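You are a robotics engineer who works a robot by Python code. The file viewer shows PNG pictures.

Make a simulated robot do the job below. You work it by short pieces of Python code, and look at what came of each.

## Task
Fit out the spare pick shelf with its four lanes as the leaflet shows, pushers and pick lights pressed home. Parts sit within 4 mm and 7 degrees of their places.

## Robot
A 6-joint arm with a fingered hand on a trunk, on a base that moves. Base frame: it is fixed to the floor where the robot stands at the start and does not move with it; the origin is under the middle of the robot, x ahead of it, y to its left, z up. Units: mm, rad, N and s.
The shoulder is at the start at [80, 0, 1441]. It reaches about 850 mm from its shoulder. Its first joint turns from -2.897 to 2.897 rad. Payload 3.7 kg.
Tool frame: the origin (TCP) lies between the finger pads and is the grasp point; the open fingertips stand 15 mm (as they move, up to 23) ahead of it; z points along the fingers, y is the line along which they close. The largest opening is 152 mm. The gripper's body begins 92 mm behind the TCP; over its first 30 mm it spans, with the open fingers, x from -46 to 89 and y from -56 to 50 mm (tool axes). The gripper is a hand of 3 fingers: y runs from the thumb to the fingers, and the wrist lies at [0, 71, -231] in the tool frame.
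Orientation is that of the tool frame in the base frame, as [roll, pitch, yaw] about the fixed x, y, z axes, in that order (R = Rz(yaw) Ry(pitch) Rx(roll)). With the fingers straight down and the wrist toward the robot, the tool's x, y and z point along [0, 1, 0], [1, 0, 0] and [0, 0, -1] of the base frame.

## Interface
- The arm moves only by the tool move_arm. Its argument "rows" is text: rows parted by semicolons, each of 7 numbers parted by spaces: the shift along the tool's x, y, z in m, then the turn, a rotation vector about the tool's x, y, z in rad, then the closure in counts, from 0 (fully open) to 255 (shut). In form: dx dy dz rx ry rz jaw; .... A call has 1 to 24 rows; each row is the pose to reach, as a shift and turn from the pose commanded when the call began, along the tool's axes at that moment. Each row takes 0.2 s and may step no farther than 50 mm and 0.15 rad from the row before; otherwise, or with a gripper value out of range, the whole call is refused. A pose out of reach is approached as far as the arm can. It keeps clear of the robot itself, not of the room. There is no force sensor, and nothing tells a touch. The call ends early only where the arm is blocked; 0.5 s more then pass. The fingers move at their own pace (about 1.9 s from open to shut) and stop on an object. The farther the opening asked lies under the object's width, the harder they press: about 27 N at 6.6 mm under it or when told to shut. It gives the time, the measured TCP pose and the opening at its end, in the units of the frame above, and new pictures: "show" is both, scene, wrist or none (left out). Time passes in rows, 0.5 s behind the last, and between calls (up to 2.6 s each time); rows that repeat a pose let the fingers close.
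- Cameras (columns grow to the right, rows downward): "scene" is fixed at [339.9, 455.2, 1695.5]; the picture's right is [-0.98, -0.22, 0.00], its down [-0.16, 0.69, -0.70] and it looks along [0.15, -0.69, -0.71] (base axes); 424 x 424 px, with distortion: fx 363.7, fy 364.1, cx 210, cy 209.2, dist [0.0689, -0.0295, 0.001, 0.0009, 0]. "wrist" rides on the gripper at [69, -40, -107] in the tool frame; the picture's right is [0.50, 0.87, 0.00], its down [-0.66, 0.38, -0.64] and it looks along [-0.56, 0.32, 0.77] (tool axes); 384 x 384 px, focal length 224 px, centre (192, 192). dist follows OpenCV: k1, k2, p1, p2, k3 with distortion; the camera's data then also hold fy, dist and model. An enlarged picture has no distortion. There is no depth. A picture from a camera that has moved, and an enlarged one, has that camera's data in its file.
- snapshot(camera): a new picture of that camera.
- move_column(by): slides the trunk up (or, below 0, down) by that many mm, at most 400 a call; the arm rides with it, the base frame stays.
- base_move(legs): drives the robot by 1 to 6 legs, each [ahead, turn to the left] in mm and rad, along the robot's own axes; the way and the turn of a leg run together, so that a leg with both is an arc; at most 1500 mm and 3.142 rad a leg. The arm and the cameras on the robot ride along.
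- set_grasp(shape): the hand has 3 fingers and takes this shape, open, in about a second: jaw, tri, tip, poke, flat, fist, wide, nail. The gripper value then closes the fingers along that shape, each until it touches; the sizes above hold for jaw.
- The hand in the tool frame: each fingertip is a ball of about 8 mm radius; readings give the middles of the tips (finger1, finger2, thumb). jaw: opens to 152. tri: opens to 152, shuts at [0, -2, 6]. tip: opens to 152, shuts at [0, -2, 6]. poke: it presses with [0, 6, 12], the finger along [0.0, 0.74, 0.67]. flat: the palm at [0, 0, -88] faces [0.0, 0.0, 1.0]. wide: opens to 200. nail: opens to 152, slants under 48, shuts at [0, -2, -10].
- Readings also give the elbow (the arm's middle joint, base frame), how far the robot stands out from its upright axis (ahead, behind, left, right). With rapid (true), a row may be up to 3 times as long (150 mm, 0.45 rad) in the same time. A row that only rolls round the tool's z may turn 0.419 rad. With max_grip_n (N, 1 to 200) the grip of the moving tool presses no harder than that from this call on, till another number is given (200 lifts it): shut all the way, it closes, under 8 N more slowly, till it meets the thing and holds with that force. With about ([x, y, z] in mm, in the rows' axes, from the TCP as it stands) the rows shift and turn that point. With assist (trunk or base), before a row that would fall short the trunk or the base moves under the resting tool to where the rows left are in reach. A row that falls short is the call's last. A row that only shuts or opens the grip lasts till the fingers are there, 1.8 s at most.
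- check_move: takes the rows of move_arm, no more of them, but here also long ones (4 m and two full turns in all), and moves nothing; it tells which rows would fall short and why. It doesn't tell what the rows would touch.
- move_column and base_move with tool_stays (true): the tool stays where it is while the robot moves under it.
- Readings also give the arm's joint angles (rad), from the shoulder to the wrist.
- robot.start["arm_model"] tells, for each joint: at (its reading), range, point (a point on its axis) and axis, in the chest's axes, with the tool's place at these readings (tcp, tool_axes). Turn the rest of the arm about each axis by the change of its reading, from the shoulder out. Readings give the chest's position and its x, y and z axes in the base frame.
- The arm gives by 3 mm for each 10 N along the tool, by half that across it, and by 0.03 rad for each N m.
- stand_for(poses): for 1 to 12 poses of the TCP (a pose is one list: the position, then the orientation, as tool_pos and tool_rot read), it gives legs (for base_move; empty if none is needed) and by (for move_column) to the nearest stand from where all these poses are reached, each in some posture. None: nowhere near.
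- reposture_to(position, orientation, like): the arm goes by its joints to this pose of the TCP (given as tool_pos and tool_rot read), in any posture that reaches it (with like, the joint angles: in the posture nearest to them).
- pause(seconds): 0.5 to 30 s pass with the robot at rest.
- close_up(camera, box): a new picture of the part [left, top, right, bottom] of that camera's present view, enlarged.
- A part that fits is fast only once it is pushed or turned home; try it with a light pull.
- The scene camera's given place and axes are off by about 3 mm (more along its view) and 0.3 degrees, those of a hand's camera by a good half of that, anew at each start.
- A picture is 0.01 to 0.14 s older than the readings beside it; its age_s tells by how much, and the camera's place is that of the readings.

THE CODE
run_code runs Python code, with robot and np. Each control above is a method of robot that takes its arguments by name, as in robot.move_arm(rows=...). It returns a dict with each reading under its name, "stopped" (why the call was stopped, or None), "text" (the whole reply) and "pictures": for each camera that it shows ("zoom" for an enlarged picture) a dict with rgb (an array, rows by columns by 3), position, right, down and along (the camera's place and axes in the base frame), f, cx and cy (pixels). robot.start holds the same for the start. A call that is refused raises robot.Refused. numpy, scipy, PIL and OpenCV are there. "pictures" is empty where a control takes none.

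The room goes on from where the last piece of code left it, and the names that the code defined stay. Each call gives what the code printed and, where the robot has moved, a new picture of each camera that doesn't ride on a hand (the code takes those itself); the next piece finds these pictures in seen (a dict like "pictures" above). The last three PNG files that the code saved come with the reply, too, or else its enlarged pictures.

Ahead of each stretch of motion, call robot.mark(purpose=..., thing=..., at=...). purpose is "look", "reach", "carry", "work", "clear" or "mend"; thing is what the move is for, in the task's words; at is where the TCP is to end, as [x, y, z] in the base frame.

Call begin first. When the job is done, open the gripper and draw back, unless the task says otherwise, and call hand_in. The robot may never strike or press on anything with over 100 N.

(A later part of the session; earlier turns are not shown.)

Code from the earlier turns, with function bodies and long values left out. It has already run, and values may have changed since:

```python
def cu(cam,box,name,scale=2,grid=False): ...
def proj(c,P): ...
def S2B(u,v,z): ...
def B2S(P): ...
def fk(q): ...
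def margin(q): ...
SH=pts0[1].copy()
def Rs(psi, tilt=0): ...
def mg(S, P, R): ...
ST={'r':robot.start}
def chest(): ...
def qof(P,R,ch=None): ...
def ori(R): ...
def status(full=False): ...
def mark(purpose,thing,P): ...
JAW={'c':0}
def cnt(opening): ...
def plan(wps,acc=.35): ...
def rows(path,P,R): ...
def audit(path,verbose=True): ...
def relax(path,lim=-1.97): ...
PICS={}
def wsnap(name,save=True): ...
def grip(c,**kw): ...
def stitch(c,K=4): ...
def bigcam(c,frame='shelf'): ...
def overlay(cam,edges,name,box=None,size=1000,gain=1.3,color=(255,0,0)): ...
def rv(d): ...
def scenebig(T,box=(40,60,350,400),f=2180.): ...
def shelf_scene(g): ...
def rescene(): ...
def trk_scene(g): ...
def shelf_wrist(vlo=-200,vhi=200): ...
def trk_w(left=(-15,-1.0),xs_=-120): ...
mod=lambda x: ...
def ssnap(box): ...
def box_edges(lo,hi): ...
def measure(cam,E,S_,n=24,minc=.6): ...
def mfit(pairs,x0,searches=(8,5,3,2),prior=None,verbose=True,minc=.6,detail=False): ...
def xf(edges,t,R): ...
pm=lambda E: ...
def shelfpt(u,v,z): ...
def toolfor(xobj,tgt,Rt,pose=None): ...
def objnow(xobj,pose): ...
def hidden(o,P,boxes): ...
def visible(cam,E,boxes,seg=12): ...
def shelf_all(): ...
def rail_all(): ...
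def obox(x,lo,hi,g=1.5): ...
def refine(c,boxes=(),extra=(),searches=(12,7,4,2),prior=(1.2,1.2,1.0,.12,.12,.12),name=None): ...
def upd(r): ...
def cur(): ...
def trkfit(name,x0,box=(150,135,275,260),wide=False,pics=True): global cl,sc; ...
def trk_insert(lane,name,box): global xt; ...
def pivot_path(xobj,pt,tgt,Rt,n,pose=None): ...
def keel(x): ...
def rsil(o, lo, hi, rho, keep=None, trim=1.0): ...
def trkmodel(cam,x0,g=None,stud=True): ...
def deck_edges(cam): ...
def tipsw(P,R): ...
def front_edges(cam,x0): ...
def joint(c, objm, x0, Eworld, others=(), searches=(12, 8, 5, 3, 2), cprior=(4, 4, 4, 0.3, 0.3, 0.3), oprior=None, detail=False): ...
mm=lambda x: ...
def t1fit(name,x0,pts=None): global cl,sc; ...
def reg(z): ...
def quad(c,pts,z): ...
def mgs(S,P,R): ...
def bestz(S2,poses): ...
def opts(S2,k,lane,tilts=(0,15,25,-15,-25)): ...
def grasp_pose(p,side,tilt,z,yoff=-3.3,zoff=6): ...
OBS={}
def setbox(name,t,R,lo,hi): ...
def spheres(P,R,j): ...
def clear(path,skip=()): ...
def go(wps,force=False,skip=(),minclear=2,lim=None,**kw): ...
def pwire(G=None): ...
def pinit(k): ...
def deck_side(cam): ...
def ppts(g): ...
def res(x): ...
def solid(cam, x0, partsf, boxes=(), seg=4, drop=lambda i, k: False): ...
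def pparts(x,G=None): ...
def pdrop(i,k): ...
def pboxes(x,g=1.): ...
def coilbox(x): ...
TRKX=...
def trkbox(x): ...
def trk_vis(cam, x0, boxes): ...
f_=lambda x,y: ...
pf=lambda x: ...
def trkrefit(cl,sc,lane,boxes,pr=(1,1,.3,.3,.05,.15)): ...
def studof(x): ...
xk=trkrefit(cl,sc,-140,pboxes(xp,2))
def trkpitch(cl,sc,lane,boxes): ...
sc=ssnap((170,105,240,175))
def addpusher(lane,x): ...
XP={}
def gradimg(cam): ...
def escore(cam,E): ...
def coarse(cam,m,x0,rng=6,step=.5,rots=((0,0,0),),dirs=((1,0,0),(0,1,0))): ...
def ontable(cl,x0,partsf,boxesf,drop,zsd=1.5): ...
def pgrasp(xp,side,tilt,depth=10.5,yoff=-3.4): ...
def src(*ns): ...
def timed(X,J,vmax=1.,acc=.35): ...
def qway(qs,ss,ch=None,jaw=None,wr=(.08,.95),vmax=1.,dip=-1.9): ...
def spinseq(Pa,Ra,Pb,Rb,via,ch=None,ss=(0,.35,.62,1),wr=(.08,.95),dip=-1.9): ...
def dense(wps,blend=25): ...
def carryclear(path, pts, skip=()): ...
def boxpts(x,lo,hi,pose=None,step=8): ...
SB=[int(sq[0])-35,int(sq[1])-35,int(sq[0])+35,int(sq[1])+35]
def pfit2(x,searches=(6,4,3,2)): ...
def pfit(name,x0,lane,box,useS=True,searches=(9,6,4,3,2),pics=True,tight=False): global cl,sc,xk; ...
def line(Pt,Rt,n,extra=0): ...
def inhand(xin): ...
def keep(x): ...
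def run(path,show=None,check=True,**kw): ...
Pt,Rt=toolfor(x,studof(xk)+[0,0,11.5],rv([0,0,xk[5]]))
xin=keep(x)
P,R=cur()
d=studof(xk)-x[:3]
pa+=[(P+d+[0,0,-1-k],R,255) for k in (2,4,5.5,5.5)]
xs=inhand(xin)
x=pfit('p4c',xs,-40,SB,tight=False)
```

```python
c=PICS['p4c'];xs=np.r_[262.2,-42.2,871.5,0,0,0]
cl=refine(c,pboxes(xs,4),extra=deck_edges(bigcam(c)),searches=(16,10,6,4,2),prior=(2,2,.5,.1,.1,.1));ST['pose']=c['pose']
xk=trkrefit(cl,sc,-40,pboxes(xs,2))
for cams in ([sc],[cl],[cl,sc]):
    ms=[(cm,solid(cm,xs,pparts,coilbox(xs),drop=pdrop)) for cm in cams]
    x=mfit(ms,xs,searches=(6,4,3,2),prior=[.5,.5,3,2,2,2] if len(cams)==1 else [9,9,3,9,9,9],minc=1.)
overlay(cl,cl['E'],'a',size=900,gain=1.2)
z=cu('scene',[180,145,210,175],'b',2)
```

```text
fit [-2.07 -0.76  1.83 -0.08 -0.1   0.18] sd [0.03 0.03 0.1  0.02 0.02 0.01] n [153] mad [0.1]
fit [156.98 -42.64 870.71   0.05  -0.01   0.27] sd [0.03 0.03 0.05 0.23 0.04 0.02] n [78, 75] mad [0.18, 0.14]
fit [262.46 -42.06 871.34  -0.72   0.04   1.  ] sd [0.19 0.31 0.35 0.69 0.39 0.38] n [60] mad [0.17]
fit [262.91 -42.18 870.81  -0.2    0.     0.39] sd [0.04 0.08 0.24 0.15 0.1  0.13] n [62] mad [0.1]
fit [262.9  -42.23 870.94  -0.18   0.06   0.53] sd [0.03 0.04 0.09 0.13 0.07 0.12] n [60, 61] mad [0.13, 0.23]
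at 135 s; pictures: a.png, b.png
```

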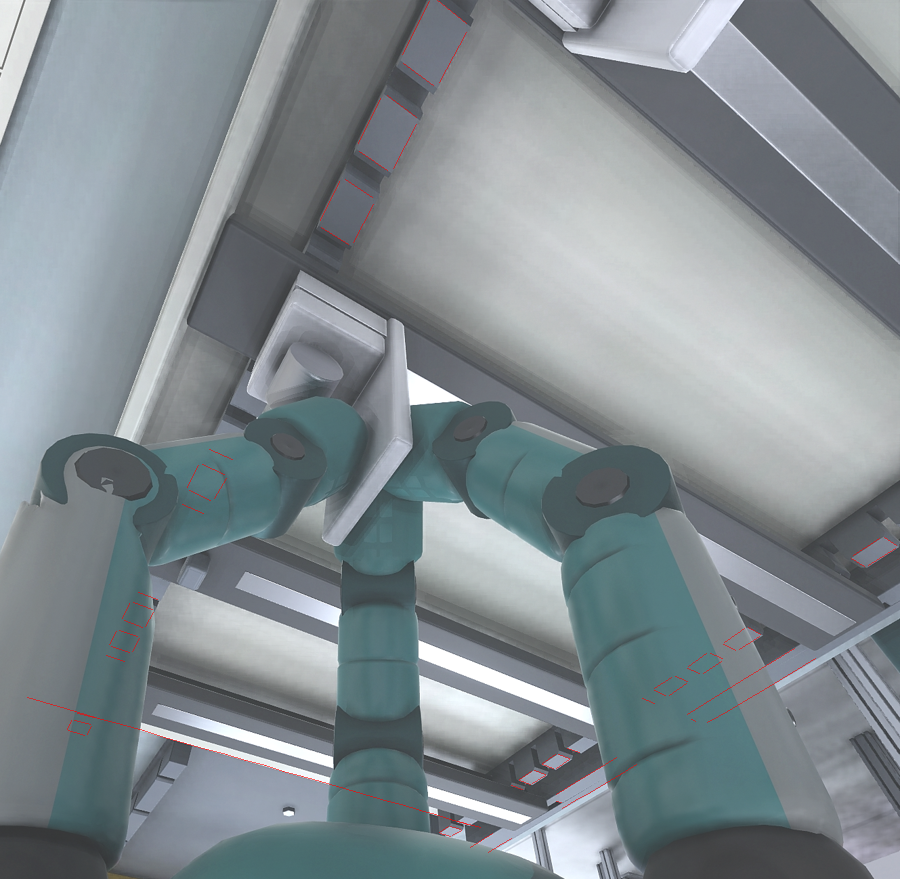

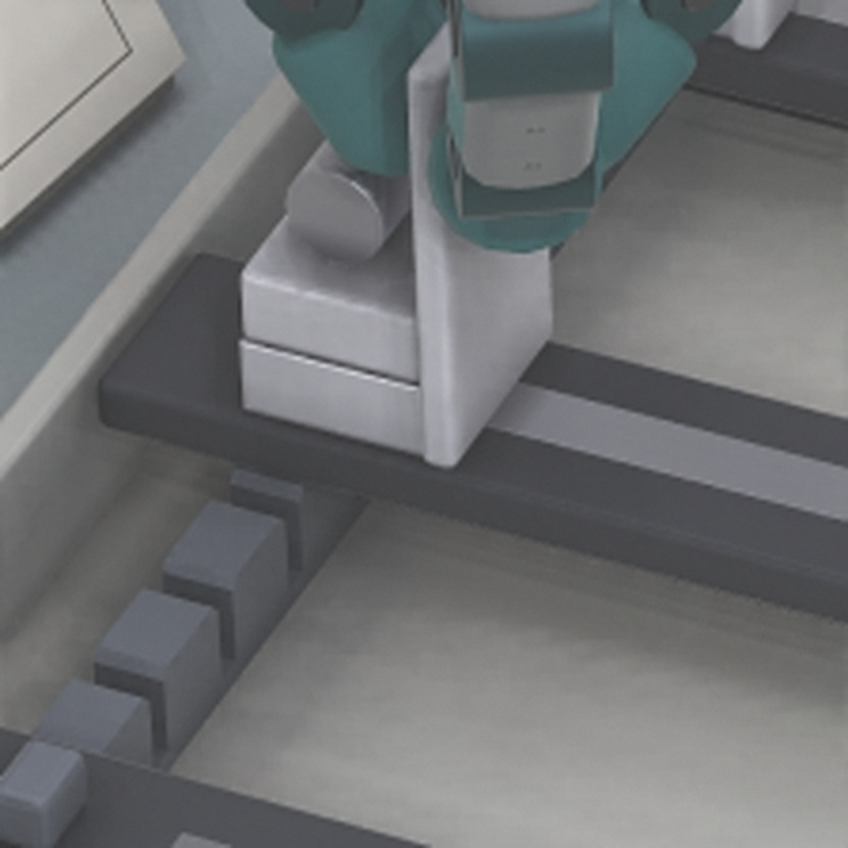

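```python
xseat=x.copy();P,R=cur()
run([(P+[0,0,k],R,255) for k in (3,6.5,9.5)]);status()
c=wsnap('p4d',False);stitch(c);xs=xseat+[0,0,3,0,0,0]
def rfs(c,boxes,pr=(2,2,1,.15,.15,.15)):
    best=None
    for ss in ((16,10,6,4,2),(8,5,3,2)):
        cm=refine(c,boxes,extra=deck_edges(bigcam(c)) if 'pose_read' in c else (),searches=ss,prior=pr)
        return cm
c['pose_read']=c['pose']
cl=refine(c,pboxes(xs,4),extra=deck_edges(bigcam(c)),searches=(16,10,6,4,2),prior=(2,2,.7,.1,.1,.1));sc=ssnap(SB)
ms=[(cm,solid(cm,xs,pparts,coilbox(xs),drop=pdrop)) for cm in (cl,sc)]
x=mfit(ms,xs,searches=(8,6,4,3,2),prior=[9,9,3,9,9,9],minc=1.)
trkpitch(cl,sc,-40,pboxes(x,2))
z=cu('scene',[180,145,210,175],'b',2)
```

```text
t 135.7 stopped None | P [241.6 -41.4 930.1] psi 180.98 rx -0.03 tilt -0.57 | open 8.8 q [-0.557, -0.367, 0.0, 2.356, -0.361, -1.389, -2.632]
   S [  35. -129. 1417.] h 1.2 tips [[6.4, 2.8, 4.0], [-4.6, 3.0, 4.3], [-0.4, -11.4, 4.9]]
fit [-1.12  0.5   1.31 -0.05 -0.08 -0.03] sd [0.04 0.03 0.11 0.02 0.02 0.01] n [144] mad [0.21]
fit [262.7  -42.38 874.31  -0.03  -0.54   0.47] sd [0.03 0.04 0.1  0.11 0.07 0.13] n [61, 52] mad [0.14, 0.35]
fit [157.8   2.8  -0.4] sd [0.04 0.1  0.03] n [68, 88] mad [0.23, 0.17]
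rear lifted by 2.80
at 136 s; pictures: scene, b.png
```

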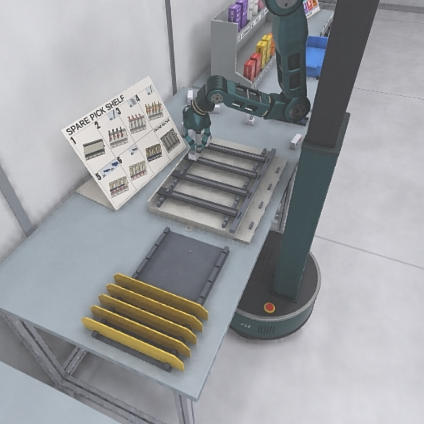

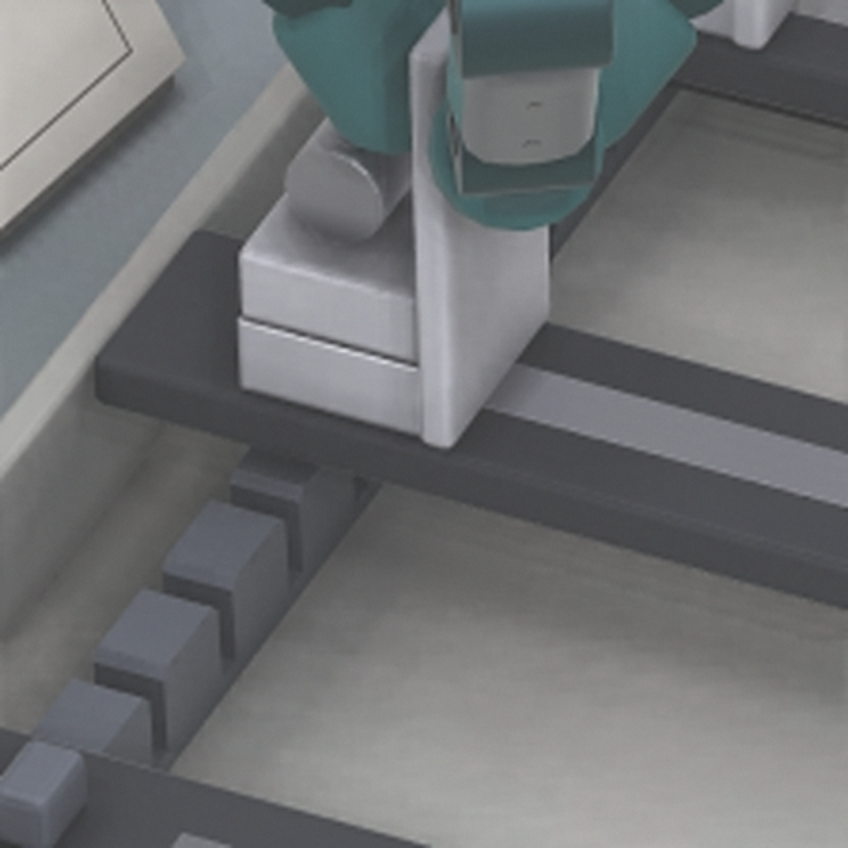

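```python
P,R=cur()
run([(P+[0,0,-2],R,255),(P+[0,0,-3.8],R,255)])
mark('clear','pusher',P+[0,0,36])
grip(cnt(36));addpusher(-40,np.r_[xseat[:3],0,0,.5])
c=wsnap('p4e')
c_,A_=chest();print((c_+A_@SH))
for name,lane in (('P3',60),('P2',160)):
  for tilt in (0,10,15,20,25,30):
    Pg,Rg=pgrasp(XP[name],0,tilt);Pp,Rp=pgrasp(np.r_[shelfpt(253.8,lane,8.3),0,0,0],0,tilt)
    o=[]
    for sz in (1417,1447,1477):
        S=(35,-129,sz);o.append([round(mg(S,P_+[0,0,dz],R_)[0],2) for P_,R_,dz in ((Pg,Rg,0),(Pg,Rg,70),(Pp,Rp,0),(Pp,Rp,45))])
    print(name,tilt,o,mg(S,Pg,Rg)[1].round(2),mg(S,Pp,Rp)[1].round(2))
```

```text
t 138.1 stopped None | P [241.3 -41.6 926.2] psi 181.09 rx -0.03 tilt -0.69 | open 37.4 q [-0.557, -0.37, 0.0, 2.344, -0.363, -1.375, -2.627]
   S [  35. -129. 1417.] h 1.2 tips [[22.8, 12.9, 5.9], [-23.6, 12.5, 6.7], [0.2, -27.5, 6.2]]
[  35.23626021 -129.12041724 1416.90000072]
Traceback (most recent call last):
  File "code113", line 13, in <module>
    print(name,tilt,o,mg(S,Pg,Rg)[1].round(2),mg(S,Pp,Rp)[1].round(2))
                      ^^^^^^^^^^^^^^^^^^^^
AttributeError: 'NoneType' object has no attribute 'round'
at 138 s; pictures: scene, w.png
```

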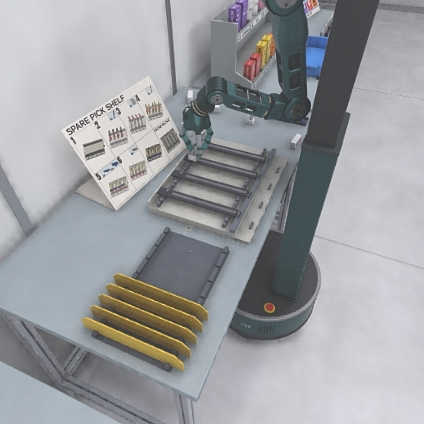

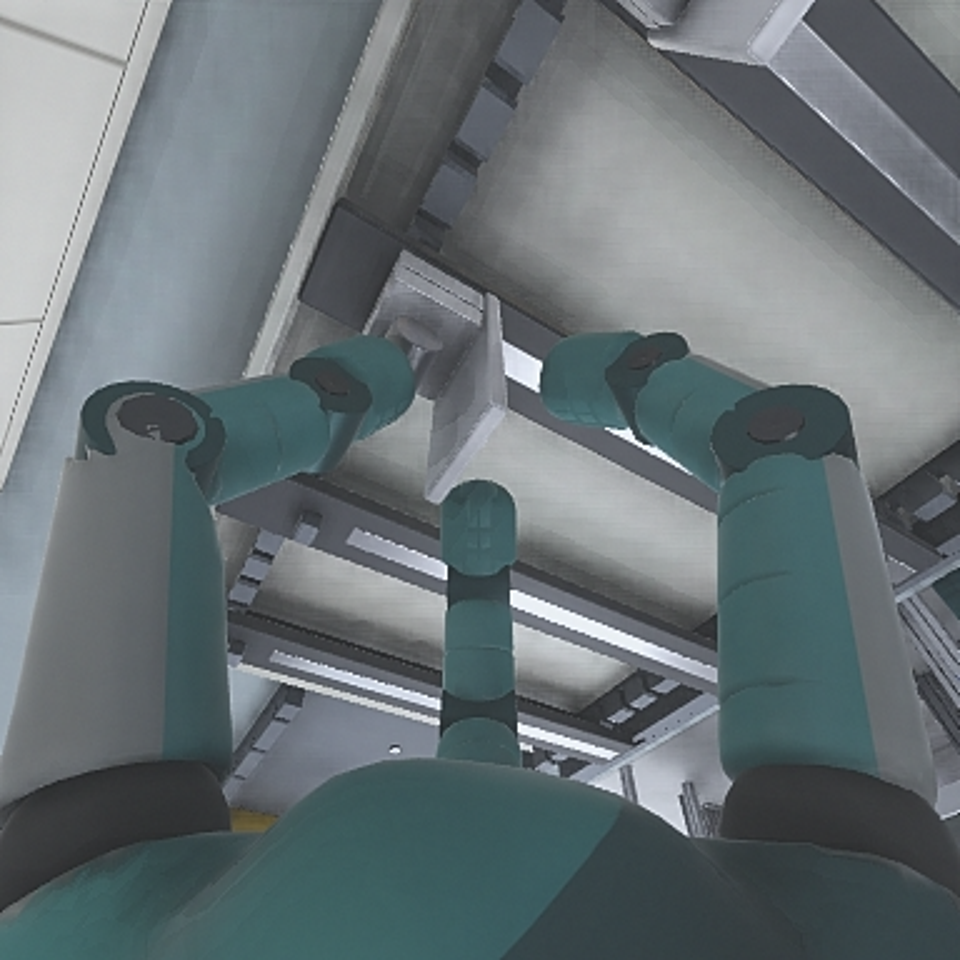

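```python
f2=lambda q:None if q is None else q[[0,1,3,4,5,6]].round(2).tolist()
for name,lane in (('P3',60),('P2',160)):
  for tilt in (0,10,15,20,25,30):
    Pg,Rg=pgrasp(XP[name],0,tilt);Pp,Rp=pgrasp(np.r_[shelfpt(253.8,lane,8.3),0,0,0],0,tilt)
    o=[]
    for sz in (1417,1447,1477):
        S=(35,-129,sz);o.append([round(float(mg(S,P_+[0,0,dz],R_)[0]),2) for P_,R_,dz in ((Pg,Rg,0),(Pg,Rg,70),(Pp,Rp,0),(Pp,Rp,45))])
    print(name,tilt,o,f2(mg(S,Pg,Rg)[1]),f2(mg(S,Pp,Rp)[1]))
```

```text
P3 0 [[0.22, -0.03, 0.32, 0.19], [-0.01, 0.07, 0.41, 0.27], [-1.0, 0.18, 0.51, 0.36]] None [-0.93, -0.19, 1.99, -0.56, -1.37, -2.21]
P3 10 [[0.21, 0.0, 0.24, 0.11], [0.32, 0.08, 0.34, 0.2], [0.17, 0.17, 0.45, 0.29]] [0.32, 0.62, 0.62, -0.66, -1.55, -0.81] [-0.81, -0.29, 2.05, -0.42, -1.18, -2.22]
P3 15 [[0.23, 0.03, 0.23, 0.08], [0.32, 0.11, 0.33, 0.18], [0.32, 0.2, 0.44, 0.28]] [0.3, 0.53, 0.77, -0.7, -1.56, -0.78] [-0.74, -0.33, 2.06, -0.33, -1.07, -2.25]
P3 20 [[0.25, 0.07, 0.22, 0.07], [0.35, 0.14, 0.32, 0.17], [0.41, 0.22, 0.43, 0.27]] [0.27, 0.46, 0.86, -0.74, -1.55, -0.72] [-0.65, -0.37, 2.07, -0.22, -0.96, -2.3]
P3 25 [[0.28, 0.1, 0.22, 0.07], [0.37, 0.18, 0.33, 0.17], [0.47, 0.26, 0.44, 0.28]] [0.24, 0.41, 0.93, -0.79, -1.53, -0.65] [-0.56, -0.4, 2.06, -0.09, -0.86, -2.39]
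P3 30 [[0.32, 0.15, 0.24, 0.08], [0.4, 0.22, 0.35, 0.19], [0.5, 0.29, 0.46, 0.29]] [0.22, 0.36, 0.96, -0.84, -1.51, -0.56] [-0.46, -0.42, 2.04, 0.08, -0.77, -2.52]
P2 0 [[-0.06, -0.25, 0.37, 0.23], [0.03, -0.18, 0.46, 0.32], [0.12, -0.09, 0.55, 0.41]] [0.91, 0.21, 1.32, -0.61, -1.88, -1.1] [-1.12, 0.06, 1.72, -0.62, -1.46, -2.05]
P2 10 [[0.01, -0.18, 0.47, 0.35], [0.09, -0.1, 0.57, 0.43], [0.18, -0.02, 0.67, 0.52]] [0.84, 0.11, 1.44, -0.67, -1.82, -0.97] [-1.06, -0.05, 1.83, -0.54, -1.31, -2.0]
P2 15 [[0.04, -0.14, 0.43, 0.31], [0.13, -0.06, 0.53, 0.39], [0.22, 0.02, 0.63, 0.48]] [0.8, 0.06, 1.49, -0.7, -1.79, -0.89] [-1.02, -0.1, 1.87, -0.49, -1.21, -1.98]
P2 20 [[0.08, -0.09, 0.4, 0.27], [0.17, -0.02, 0.5, 0.36], [0.25, 0.06, 0.61, 0.45]] [0.76, 0.02, 1.51, -0.74, -1.75, -0.8] [-0.98, -0.15, 1.89, -0.45, -1.11, -1.96]
P2 25 [[0.13, -0.05, 0.39, 0.25], [0.2, 0.02, 0.49, 0.34], [0.29, 0.1, 0.6, 0.44]] [0.72, -0.02, 1.53, -0.78, -1.72, -0.7] [-0.93, -0.2, 1.9, -0.4, -1.0, -1.95]
P2 30 [[0.16, -0.0, 0.38, 0.24], [0.24, 0.07, 0.48, 0.33], [0.32, 0.14, 0.6, 0.43]] [0.68, -0.06, 1.52, -0.82, -1.69, -0.59] [-0.88, -0.24, 1.9, -0.34, -0.88, -1.96]
at 138 s; pictures: none, as the robot has not moved
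```

```python
mark('clear','pusher',cur()[0]+[0,0,59])
upd(robot.move_column(by=59));status()
Pg,Rg=pgrasp(XP['P3'],0,15);print(Pg)
wps=[dict(P=(285,-240,975),R=Rs(112,10),b=90),dict(P=Pg+[0,0,62],R=Rg,b=25,jaw=cnt(40)),dict(P=Pg+[0,0,38],v=.7)]
path=relax(plan(wps),-1.95);ok=audit(path);mc=clear(path)
assert ok and mc>8
mark('reach','pusher',Pg)
run(path);status()
c=wsnap('p3h',False);stitch(c);cl=bigcam(c)
xg=ontable(cl,XP['P3'],pparts,coilbox,pdrop);print(xg-XP['P3'])
```

```text
t 139.3 stopped None | P [240.8 -40.8 986. ] psi 180.98 rx -0.03 tilt -0.69 | open 37.1 q [-0.557, -0.37, 0.0, 2.353, -0.363, -1.382, -2.628]
   S [  34. -130. 1474.] h 1.2 tips [[21.9, 13.0, 6.7], [-23.6, 12.5, 6.7], [0.2, -27.5, 6.2]]
[ 443.52704628 -350.17054243  873.69555496]
rows 22 min margin 0.20 at 2 elbow min 1.03 max dq 0.15 zmin 912 end q [ 0.32  0.48  0.    1.03 -0.71 -1.72 -0.91]
clearance [('P3', (20, 21, 0)), ('pu-140', (31, 6, 0)), ('leaflet', (33, 21, 17)), ('pu-40', (37, 2, 5))]
Traceback (most recent call last):
  File "code115", line 8, in <module>
    run(path);status()
    ~~~^^^^^^
  File "code108", line 5, in run
    if 'fall short' in ck and 'none' not in ck.split('\n')[0].lower(): raise RuntimeError(ck[:500])
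                                                                       ^^^^^^^^^^^^^^^^^^^^^^^^^^^^
RuntimeError: would fall short: row 3, 4, 5, 6, 7, 8, 9, 10, 11, 12, 13, 14, 15, 16, 17, 18, 19 (row 3: the arm would meet the robot's body; short by 16.0 mm and 0.105 rad; another posture of the arm reaches the last pose; with assist the robot looks for a place from which the rows are in reach)
fingertips at the last pose, as now bent (base frame): [[767.0, -896.0, 900.0], [787.0, -934.0, 912.0], [742.0, -934.0, 906.0]]
at 139 s; pictures: scene
```

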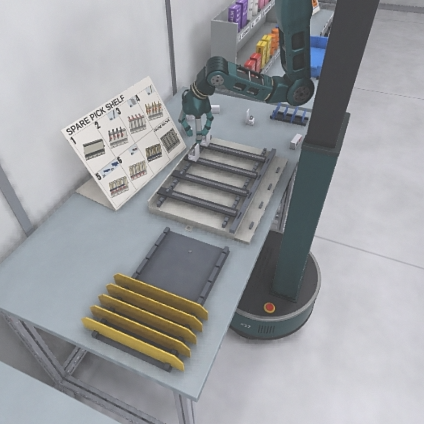

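```python
elb=lambda q:fk(q)[2][2]
print(elb(np.array([-0.538,-0.389,0,2.248,-0.368,-1.265,-2.576])))
EX0=elb(np.array([-0.538,-0.389,0,2.248,-0.368,-1.265,-2.576]))[0]
def audit(path,verbose=True):
    qs=[qof(p,r) for p,r,j in path]
    if any(q is None for q in qs): print('OUT OF REACH',[i for i,q in enumerate(qs) if q is None]);return False
    qs=np.array(qs);m=[margin(q) for q in qs];dq=np.abs(np.diff(qs,axis=0)).max() if len(qs)>1 else 0;ex=[elb(q)[0]-EX0 for q in qs]
    if verbose: print('rows',len(path),'min margin %.2f at %d'%(min(m),np.argmin(m)),'elbow min %.2f'%qs[:,3].min(),'body %.0f at %d'%(min(ex),np.argmin(ex)),'max dq %.2f'%dq,'zmin %.0f'%min(p[2] for p,_,_ in path),'end q',qs[-1].round(2))
    return min(m[1:] or m)>-0.012 and dq<.6 and min(ex)>0
for via in [((300,-120,990),Rs(140,0)),((310,-140,985),Rs(130,0)),((290,-110,990),Rs(130,0))]:
    wps=[dict(P=via[0],R=via[1],b=70),dict(P=(360,-290,960),R=Rs(72,10),b=70),dict(P=Pg+[0,0,58],R=Rg,b=20,jaw=cnt(40)),dict(P=Pg+[0,0,38],v=.7)]
    path=relax(plan(wps),-1.95);ok=audit(path);mc=clear(path)
```

```text
[  -3.33368371  -49.59846886 -328.95889025]
rows 22 min margin 0.21 at 0 elbow min 1.03 body 8 at 0 max dq 0.16 zmin 912 end q [ 0.32  0.48  0.    1.03 -0.71 -1.72 -0.91]
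clearance [('P3', (20, 21, 0)), ('leaflet', (33, 21, 17)), ('pu-40', (39, 2, 5)), ('pu-140', (44, 5, 0))]
rows 22 min margin 0.21 at 0 elbow min 1.03 body 8 at 0 max dq 0.16 zmin 912 end q [ 0.32  0.48  0.    1.03 -0.71 -1.72 -0.91]
clearance [('P3', (20, 21, 0)), ('leaflet', (33, 21, 17)), ('pu-40', (38, 2, 5)), ('pu-140', (40, 5, 0))]
rows 22 min margin 0.21 at 0 elbow min 1.03 body 8 at 0 max dq 0.16 zmin 912 end q [ 0.32  0.48  0.    1.03 -0.71 -1.72 -0.91]
clearance [('P3', (20, 21, 0)), ('leaflet', (33, 21, 17)), ('pu-40', (39, 2, 5)), ('pu-140', (43, 8, 0))]
at 139 s; pictures: none, as the robot has not moved
```

```python
mark('reach','pusher',Pg)
run(path);status()
c=wsnap('p3h',False);stitch(c);cl=bigcam(c)
xg=ontable(cl,XP['P3'],pparts,coilbox,pdrop);print(xg-XP['P3'])
```

```text
t 144.1 stopped None | P [ 444.7 -349.9  910.9] psi 38.64 rx -0.20 tilt 15.01 | open 37.2 q [0.318, 0.483, 0.0, 1.016, -0.703, -1.716, -0.902]
   S [  34. -130. 1474.] h 1.2 tips [[23.7, 13.4, 6.4], [-23.7, 14.0, 7.0], [0.4, -28.0, 7.9]]
fit [ 428.49 -362.41  817.64 -141.4 ] sd [0.09 0.05 0.19 0.09] n [81] mad [0.13]
[-1.30566657  0.83661809  1.24088116  0.          0.         -0.30337773]
at 144 s; pictures: scene, a.png
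```

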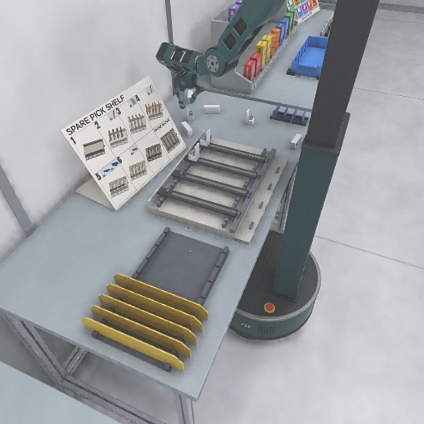

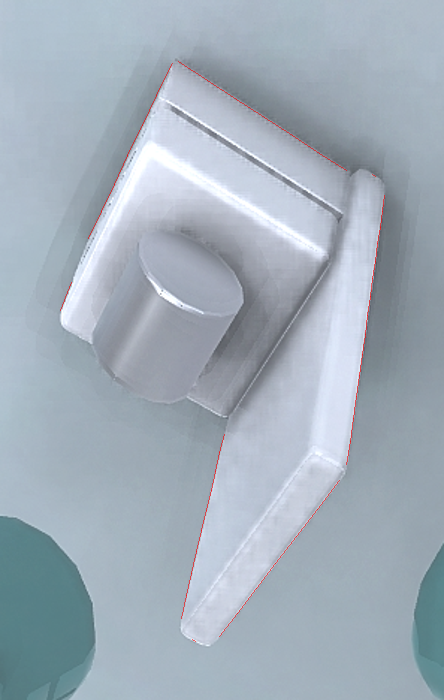

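```python
Pg,Rg=pgrasp(xg,0,15,depth=11.5);mark('reach','pusher',Pg)
OBS.pop('P3');OBS.pop('P3b')
pa=line(Pg,Rg,5);pa=[(p,r,cnt(40) if i<3 else cnt(34)) for i,(p,r,j) in enumerate(pa)]
assert audit(pa);run(pa)
grip(255,max_grip_n=25);pose_g=cur();c=wsnap('p3g')
```

```text
rows 5 min margin 0.30 at 0 elbow min 0.79 body 264 at 0 max dq 0.06 zmin 874 end q [ 0.31  0.52  0.    0.79 -0.7  -1.58 -0.78]
t 146.9 stopped None | P [ 441.5 -351.1  874.4] psi 38.77 rx -0.25 tilt 14.95 | open 6.9 q [0.321, 0.517, 0.0, 0.813, -0.696, -1.583, -0.796]
   S [  34. -130. 1474.] h 1.2 tips [[9.1, 5.9, 4.8], [-9.2, 4.6, 6.1], [0.0, -12.1, 5.8]]
at 147 s; pictures: scene, w.png
```

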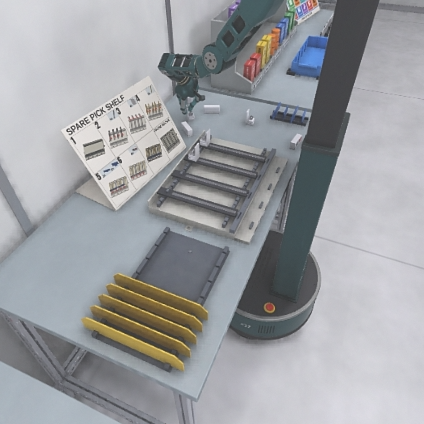

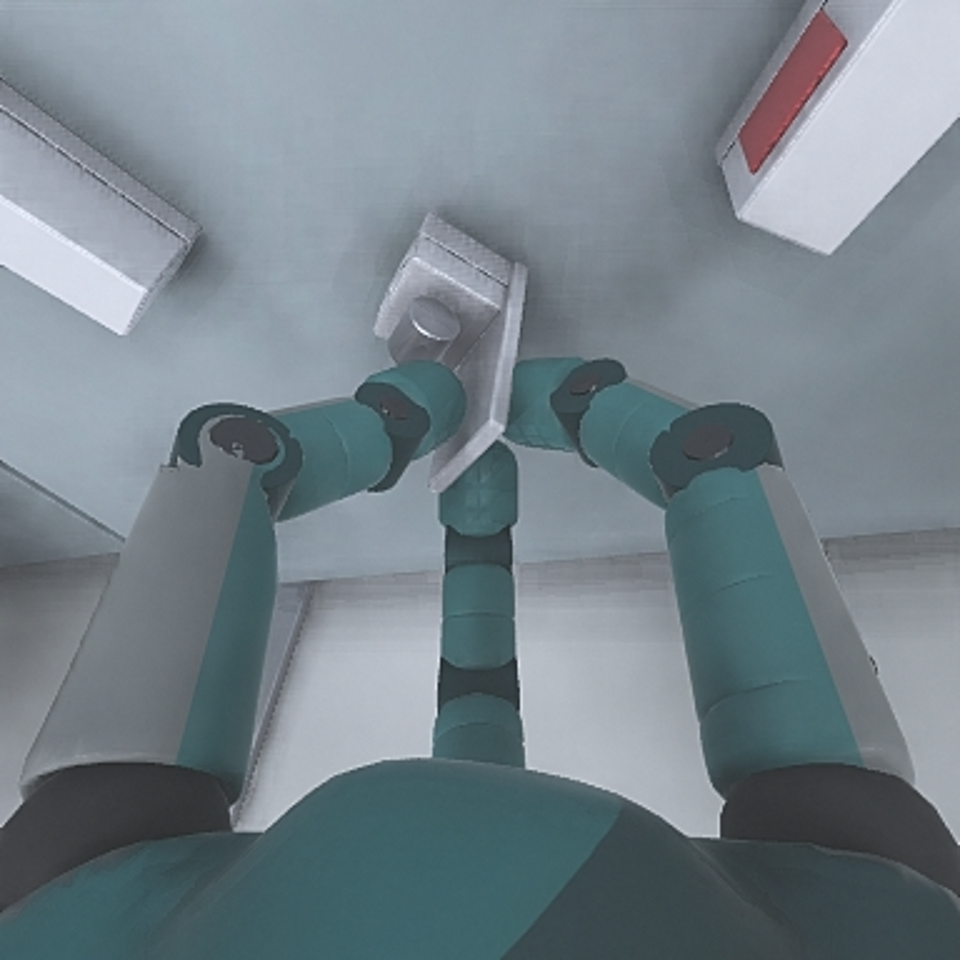

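```python
xin=keep(xg);HP=boxpts(xg,(-18,-16,0),(13,16,62))
xt=np.r_[studof(TRKX[60])+[0,0,24],0,0,0];Pt,Rt=toolfor(xg,xt[:3],np.eye(3));Pt=Pt-[2,-0.5,0];print(Pt,ori(Rt))
P,R=cur()
wps=[dict(P=P+[0,0,60],b=40),dict(P=(345,-220,1003),R=Rs(92,8),b=80),dict(P=(295,-60,1008),R=Rs(145,8),b=70),dict(P=Pt+[0,0,48],R=Rt,b=30),dict(P=Pt,v=.6)]
path=relax(plan(wps),-1.95);ok=audit(path);mc=clear(path);cc=carryclear(path[2:],HP)
assert ok and mc>8 and cc>8
mark('carry','pusher',Pt-[0,0,24])
run(path);status()
sq=proj(dict(robot.start['pictures']['scene']),S2B(255,58,890))[0];SB=[int(sq[0])-35,int(sq[1])-35,int(sq[0])+35,int(sq[1])+35]
x=pfit('p3h2',inhand(xin),60,SB)
```

```text
[242.97550468  57.41449458 951.55911884] psi 180.17 rx -0.25 tilt 14.95
rows 23 min margin 0.19 at 3 elbow min 0.87 body 29 at 22 max dq 0.25 zmin 882 end q [-0.72 -0.32  0.    2.16 -0.31 -1.17 -2.29]
clearance [('leaflet', (23, 0, 17)), ('table', (48, 0, 0)), ('L2', (49, 0, 1)), ('pu-40', (52, 22, 2))]
carried [('pu-40', (21, 15)), ('trk60', (24, 20)), ('wall', (34, 20)), ('pub-40', (42, 15))]
t 152.0 stopped None | P [242.7  58.6 950.5] psi 180.14 rx -0.53 tilt 14.50 | open 6.6 q [-0.724, -0.307, 0.0, 2.147, -0.318, -1.185, -2.286]
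   S [  34. -130. 1474.] h 1.2 tips [[6.3, 5.0, 3.9], [-5.4, 3.0, 3.9], [0.0, -12.1, 5.8]]
fit [-2.43  1.4   1.78 -0.03 -0.14 -0.07] sd [0.07 0.08 0.24 0.04 0.05 0.02] n [93] mad [0.2]
fit [263.15  58.44 892.41  -0.68   1.55   0.25] sd [0.03 0.06 0.08 0.2  0.07 0.13] n [54, 54] mad [0.15, 0.57]
fit [156.34  56.95 870.63   0.44  -0.     0.15] sd [0.04 0.03 0.05 0.15 0.04 0.03] n [175, 78] mad [0.24, 0.28]
pusher - stud [ 0.96  1.22 21.77] [-0.68  1.55  0.25]
at 152 s; pictures: scene, a.png, b.png
```

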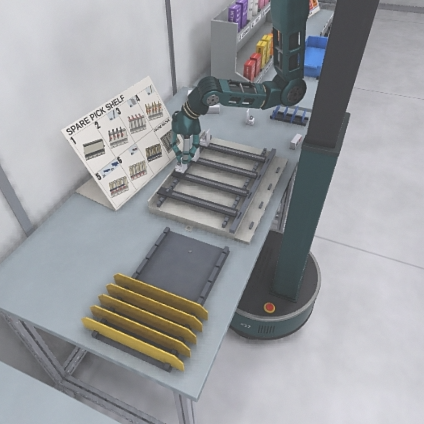

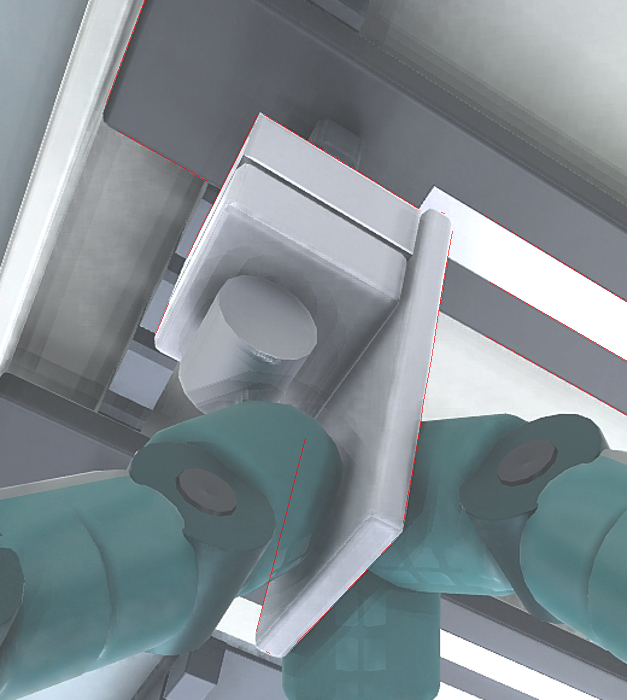

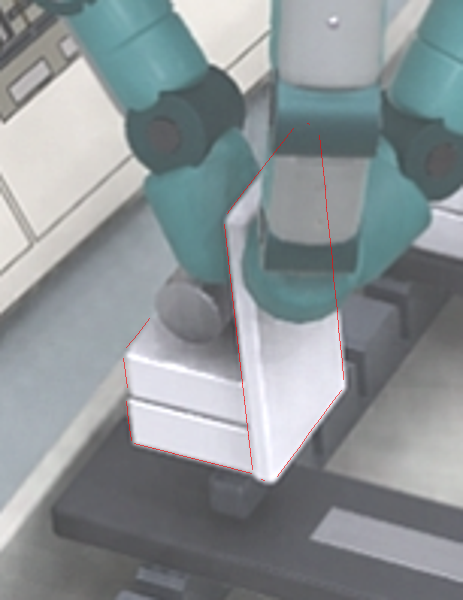

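```python
xin=keep(x)
Pt,Rt=toolfor(x,studof(xk)+[0,0,11.5],rv([0,0,xk[5]]))
run(line(Pt,Rt,3));status()
x=pfit('p3a',inhand(xin),60,SB,tight=True)
```

```text
t 153.1 stopped None | P [241.5  56.8 938.4] psi 180.31 rx 1.19 tilt 15.24 | open 7.1 q [-0.738, -0.342, 0.0, 2.121, -0.349, -1.098, -2.243]
   S [  34. -130. 1474.] h 1.2 tips [[6.3, 5.0, 3.9], [-5.4, 3.0, 3.9], [0.1, -10.7, 5.9]]
fit [-1.1   1.79  0.39 -0.08  0.03  0.14] sd [0.08 0.09 0.27 0.05 0.06 0.04] n [85] mad [0.21]
fit [262.75  56.87 882.66   0.29  -0.66   0.23] sd [0.03 0.06 0.07 0.17 0.07 0.11] n [61, 59] mad [0.15, 0.1]
fit [156.03  57.03 870.59   0.31  -0.03   0.09] sd [0.04 0.03 0.05 0.17 0.04 0.03] n [147, 68] mad [0.25, 0.27]
pusher - stud [ 0.87 -0.32 12.  ] [ 0.29 -0.66  0.23]
at 153 s; pictures: scene, a.png, b.png
```

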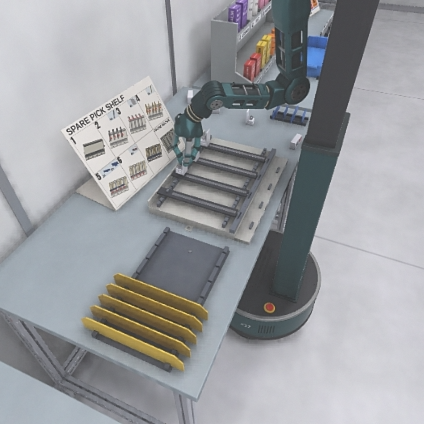

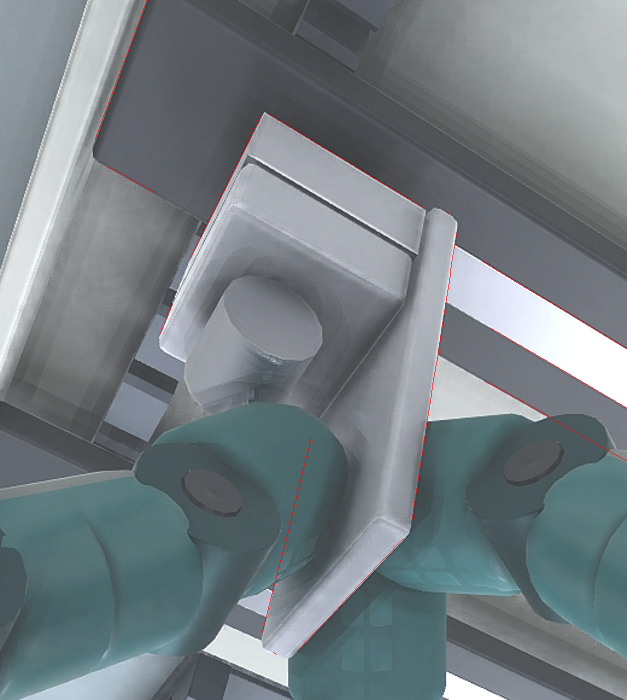

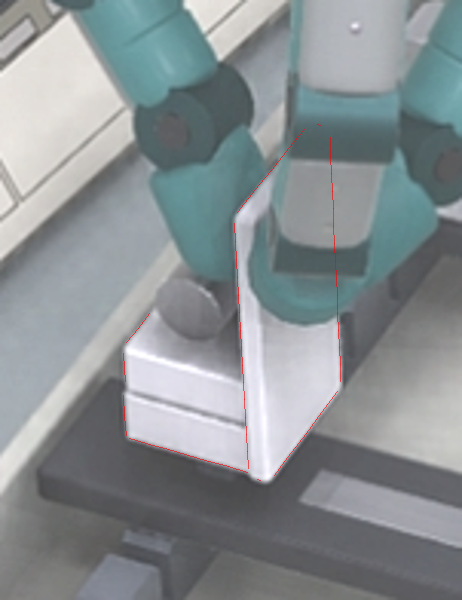

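```python
def seatfit(name,xs,lane,SB):
    global cl,sc,xk
    c=wsnap(name,False);stitch(c);c['pose_read']=c['pose']
    cl=refine(c,pboxes(xs,4),extra=deck_edges(bigcam(c)),searches=(16,10,6,4,2),prior=(2,2,.7,.1,.1,.1));ST['pose']=c['pose'];sc=ssnap(SB)
    ms=[(cm,solid(cm,xs,pparts,coilbox(xs),drop=pdrop)) for cm in (cl,sc)]
    x=mfit(ms,xs,searches=(8,6,4,3,2),prior=[9,9,3,9,9,9],minc=1.)
    overlay(sc,ms[1][1](x),'b',size=600,gain=1.3);return x
def setdown(x,xk,press=5.5):
    P,R=cur();d=studof(xk)-x[:3];z0=B2S(ST['r']['tool_pos'])[2]
    Pt,Rt=toolfor(x,studof(xk),rv([0,0,xk[5]]))
    mark('work','pusher',Pt)
    h=-d[2];pa=[(Pt+[0,0,k],Rt,255) for k in (h-1,h-3,h-6,2,-1)]
    run(pa);dz=z0-B2S(ST['r']['tool_pos'])[2];print('went down %.1f of %.1f'%(dz,h));status()
    if dz<h-2.5: return False
    P,R=cur();run([(P+[0,0,-k],R,255) for k in (2,4,press,press)]);status();return True
ok=setdown(x,xk)
x=seatfit('p3c',np.r_[studof(xk)+[0,0,.3],0,0,xk[5]],60,SB)
```

```text
went down 11.0 of 12.0
t 154.6 stopped None | P [242.2  56.8 927.4] psi 180.26 rx 0.53 tilt 14.90 | open 7.4 q [-0.733, -0.335, 0.0, 2.075, -0.347, -1.073, -2.236]
   S [  34. -130. 1474.] h 1.2 tips [[6.3, 5.0, 3.9], [-5.4, 3.0, 3.9], [0.1, -10.7, 5.9]]
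t 155.9 stopped None | P [241.5  57.8 925.4] psi 180.19 rx 0.80 tilt 15.24 | open 7.7 q [-0.733, -0.335, 0.0, 2.068, -0.349, -1.061, -2.231]
   S [  33. -131. 1473.] h 1.2 tips [[6.3, 5.0, 3.9], [-5.4, 3.0, 3.9], [-0.6, -10.7, 4.4]]
fit [-1.16  1.98 -0.2  -0.05 -0.06 -0.01] sd [0.04 0.05 0.15 0.04 0.03 0.03] n [100] mad [0.13]
fit [262.29  57.12 870.76  -0.21   0.02   0.25] sd [0.03 0.06 0.08 0.19 0.08 0.12] n [59, 55] mad [0.16, 0.51]
at 156 s; pictures: scene, b.png
```

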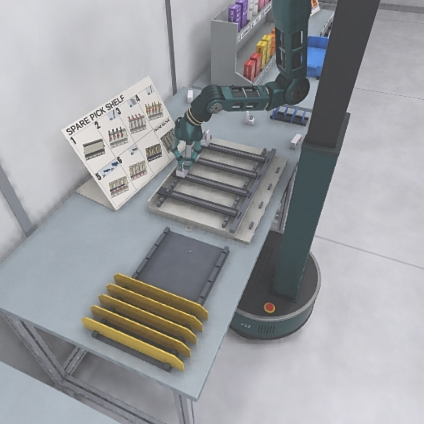

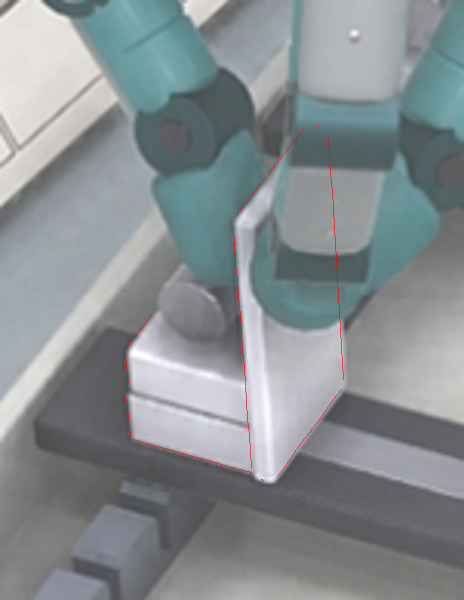

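```python
xseat=x.copy();P,R=cur()
run([(P+[0,0,k],R,255) for k in (3,6.5,9.5)]);status()
x=seatfit('p3d',xseat+[0,0,3,0,0,0],60,SB)
_=trkpitch(cl,sc,60,pboxes(x,2))
```

```text
t 157.0 stopped None | P [241.1  56.  928.8] psi 180.15 rx 0.53 tilt 14.95 | open 7.9 q [-0.737, -0.337, 0.0, 2.087, -0.347, -1.086, -2.238]
   S [  34. -130. 1474.] h 1.2 tips [[6.3, 5.0, 3.9], [-5.4, 3.0, 3.9], [-0.6, -10.7, 4.4]]
fit [-0.49  0.55 -0.16 -0.01 -0.05 -0.01] sd [0.04 0.05 0.15 0.04 0.03 0.03] n [104] mad [0.13]
fit [261.57  56.95 874.04   0.21  -0.63   0.05] sd [0.03 0.06 0.08 0.18 0.07 0.11] n [53, 59] mad [0.12, 0.13]
fit [155.66   3.07  -0.39] sd [0.03 0.06 0.03] n [117, 66] mad [0.2, 0.18]
rear lifted by 3.07
at 157 s; pictures: scene, b.png
```

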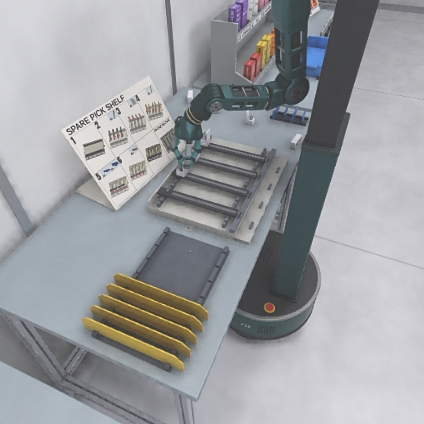

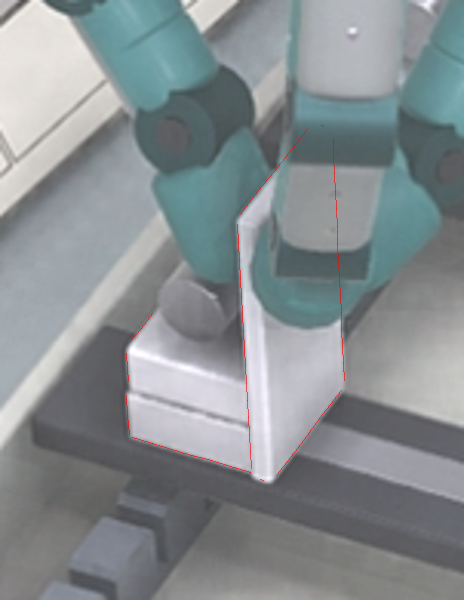

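```python
P,R=cur()
run([(P+[0,0,-2],R,255),(P+[0,0,-3.8],R,255)])
mark('clear','pusher',P+[0,0,40])
grip(cnt(36));addpusher(60,np.r_[xseat[:3],0,0,.2])
Pg,Rg=pgrasp(XP['P2'],0,20,depth=12);print(Pg)
P,R=cur()
wps=[dict(P=P+[0,0,52],b=22),dict(P=(285,-80,982),R=Rs(130,10),b=70),dict(P=(270,-280,965),R=Rs(58,16),b=80),dict(P=Pg+[0,0,58],R=Rg,b=20,jaw=cnt(40)),dict(P=Pg+[0,0,38],v=.7)]
path=relax(plan(wps),-1.95);ok=audit(path);mc=clear(path[2:])
assert ok and mc>8
mark('reach','pusher',Pg)
run(path);status()
c=wsnap('p2h',False);stitch(c);cl=bigcam(c)
xg=ontable(cl,XP['P2'],pparts,coilbox,pdrop);print(xg-XP['P2'])
```

```text
t 159.3 stopped None | P [239.8  56.6 927.5] psi 180.15 rx 0.53 tilt 14.95 | open 37.2 q [-0.738, -0.337, 0.0, 2.077, -0.351, -1.075, -2.232]
   S [  34. -130. 1474.] h 1.2 tips [[23.1, 13.0, 5.8], [-23.0, 12.8, 5.4], [0.1, -26.3, 6.0]]
[ 189.92270024 -422.71998505  872.03815572]
rows 27 min margin 0.09 at 24 elbow min 1.68 body 12 at 12 max dq 0.11 zmin 910 end q [ 0.78  0.    0.    1.68 -0.76 -1.87 -0.9 ]
clearance [('P2', (17, 24, 0)), ('pu-140', (22, 10, 0)), ('pu-40', (28, 3, 0)), ('pu60', (33, 0, 0))]
t 165.6 stopped None | P [ 190.2 -423.1  909.2] psi 5.69 rx 0.19 tilt 20.11 | open 40.2 q [0.78, 0.005, 0.0, 1.67, -0.763, -1.871, -0.894]
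   S [  34. -130. 1474.] h 1.2 tips [[24.3, 13.3, 5.7], [-24.1, 14.0, 6.3], [-0.4, -27.7, 6.3]]
fit [ 171.84 -431.26  818.21 -175.58] sd [0.05 0.1  0.19 0.09] n [75] mad [0.1]
[ 0.48684734 -4.47358578  1.80738846  0.          0.         -1.72135059]
at 166 s; pictures: scene, a.png
```

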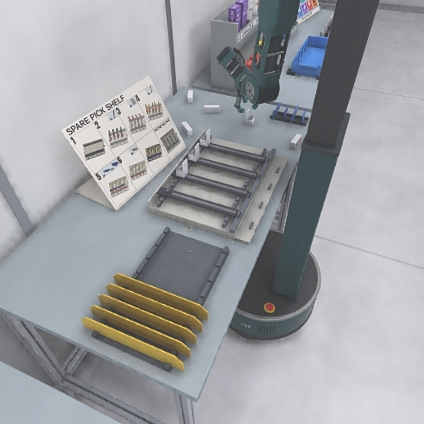

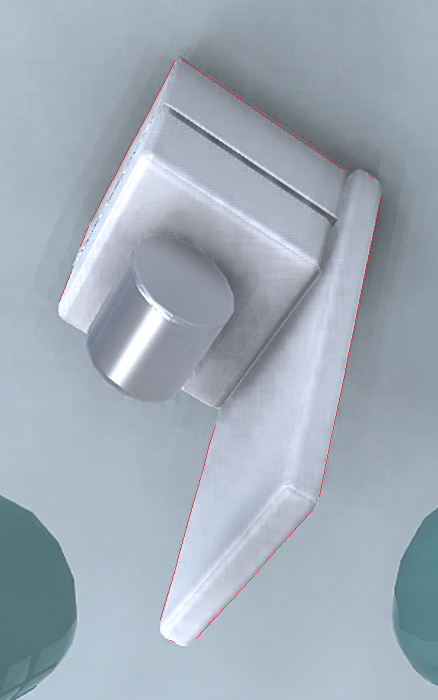

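```python
Pg,Rg=pgrasp(xg,0,20,depth=12.3);mark('reach','pusher',Pg)
OBS.pop('P2');OBS.pop('P2b')
pa=line(Pg,Rg,5);pa=[(p,r,cnt(40) if i<3 else cnt(34)) for i,(p,r,j) in enumerate(pa)]
assert audit(pa);run(pa)
grip(255,max_grip_n=25);pose_g=cur();c=wsnap('p2g')
```

```text
rows 5 min margin 0.14 at 0 elbow min 1.50 body 111 at 0 max dq 0.05 zmin 874 end q [ 0.79  0.04  0.    1.5  -0.73 -1.78 -0.79]
t 168.6 stopped None | P [ 190.5 -427.1  874.5] psi 4.70 rx -0.24 tilt 19.88 | open 6.7 q [0.794, 0.03, 0.0, 1.51, -0.731, -1.772, -0.794]
   S [  34. -130. 1474.] h 1.2 tips [[9.6, 6.8, 5.9], [-8.5, 5.2, 7.5], [0.1, -14.7, 7.4]]
at 169 s; pictures: scene, w.png
```

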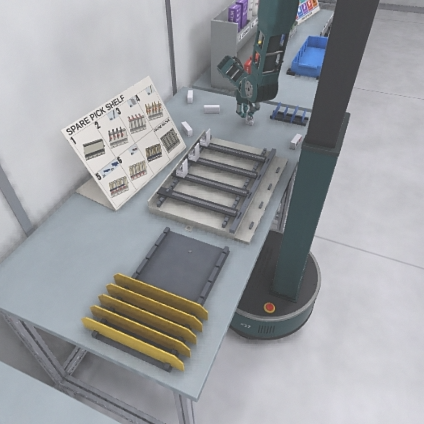

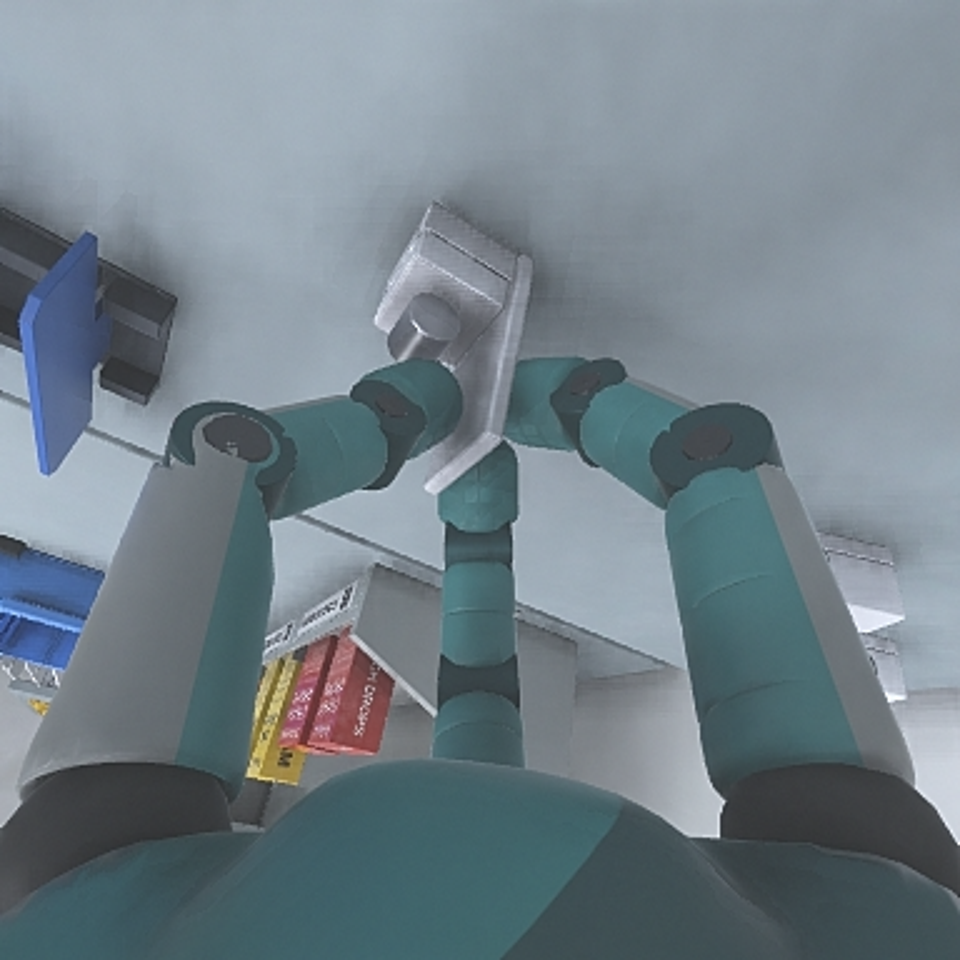

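```python
stitch(c)
xin=keep(xg);HP=boxpts(xg,(-18,-16,0),(13,16,62))
Pt,Rt=toolfor(xg,studof(TRKX[160])+[0,0,25],np.eye(3));Pt=Pt-[2,-1,0];print(Pt,ori(Rt))
P,R=cur()
wps=[dict(P=P+[0,0,50],b=35),dict(P=(280,-270,1000),R=Rs(62,16),b=80),dict(P=(300,-70,1010),R=Rs(128,10),b=70),dict(P=(268,85,1008),R=Rs(165,16),b=50),dict(P=Pt+[0,0,46],R=Rt,b=28),dict(P=Pt,v=.6)]
path=relax(plan(wps),-1.95);ok=audit(path);mc=clear(path);cc=carryclear(path[2:],HP)
assert ok and mc>8 and cc>8
mark('carry','pusher',Pt-[0,0,25])
run(path);status()
sq=proj(dict(robot.start['pictures']['scene']),S2B(255,158,890))[0];SB=[int(sq[0])-35,int(sq[1])-35,int(sq[0])+35,int(sq[1])+35]
x=pfit('p2h2',inhand(xin),160,SB)
```

```text
[241.91492858 156.01653631 952.09261154] psi 180.28 rx -0.24 tilt 19.88
rows 28 min margin 0.09 at 2 elbow min 1.55 body 37 at 13 max dq 0.14 zmin 882 end q [-0.96 -0.14  0.    1.99 -0.42 -1.21 -2.02]
clearance [('table', (47, 0, 0)), ('pu60', (48, 27, 2)), ('pu-140', (62, 13, 0)), ('trk160', (63, 27, 0))]
carried [('trk160', (25, 25)), ('pu60', (26, 21)), ('pu-140', (29, 12)), ('wall', (34, 25))]
t 175.2 stopped None | P [240.9 155.6 949.8] psi 180.21 rx -0.57 tilt 19.88 | open 7.8 q [-0.958, -0.141, 0.0, 1.981, -0.421, -1.204, -2.014]
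   S [  34. -129. 1474.] h 1.2 tips [[6.1, 4.6, 4.0], [-5.9, 3.1, 3.9], [0.2, -11.6, 4.7]]
fit [-1.7   1.19  1.96 -0.16 -0.13 -0.06] sd [0.05 0.09 0.28 0.11 0.05 0.03] n [76] mad [0.15]
fit [261.32 156.23 894.36   0.89   1.08   0.37] sd [0.03 0.06 0.07 0.18 0.07 0.12] n [63, 50] mad [0.19, 0.43]
fit [157.18 156.89 870.68   0.47  -0.01   0.08] sd [0.03 0.03 0.04 0.14 0.04 0.03] n [175, 67] mad [0.3, 0.2]
pusher - stud [-1.7  -0.8  23.66] [0.89 1.08 0.37]
at 175 s; pictures: scene, a.png, b.png
```

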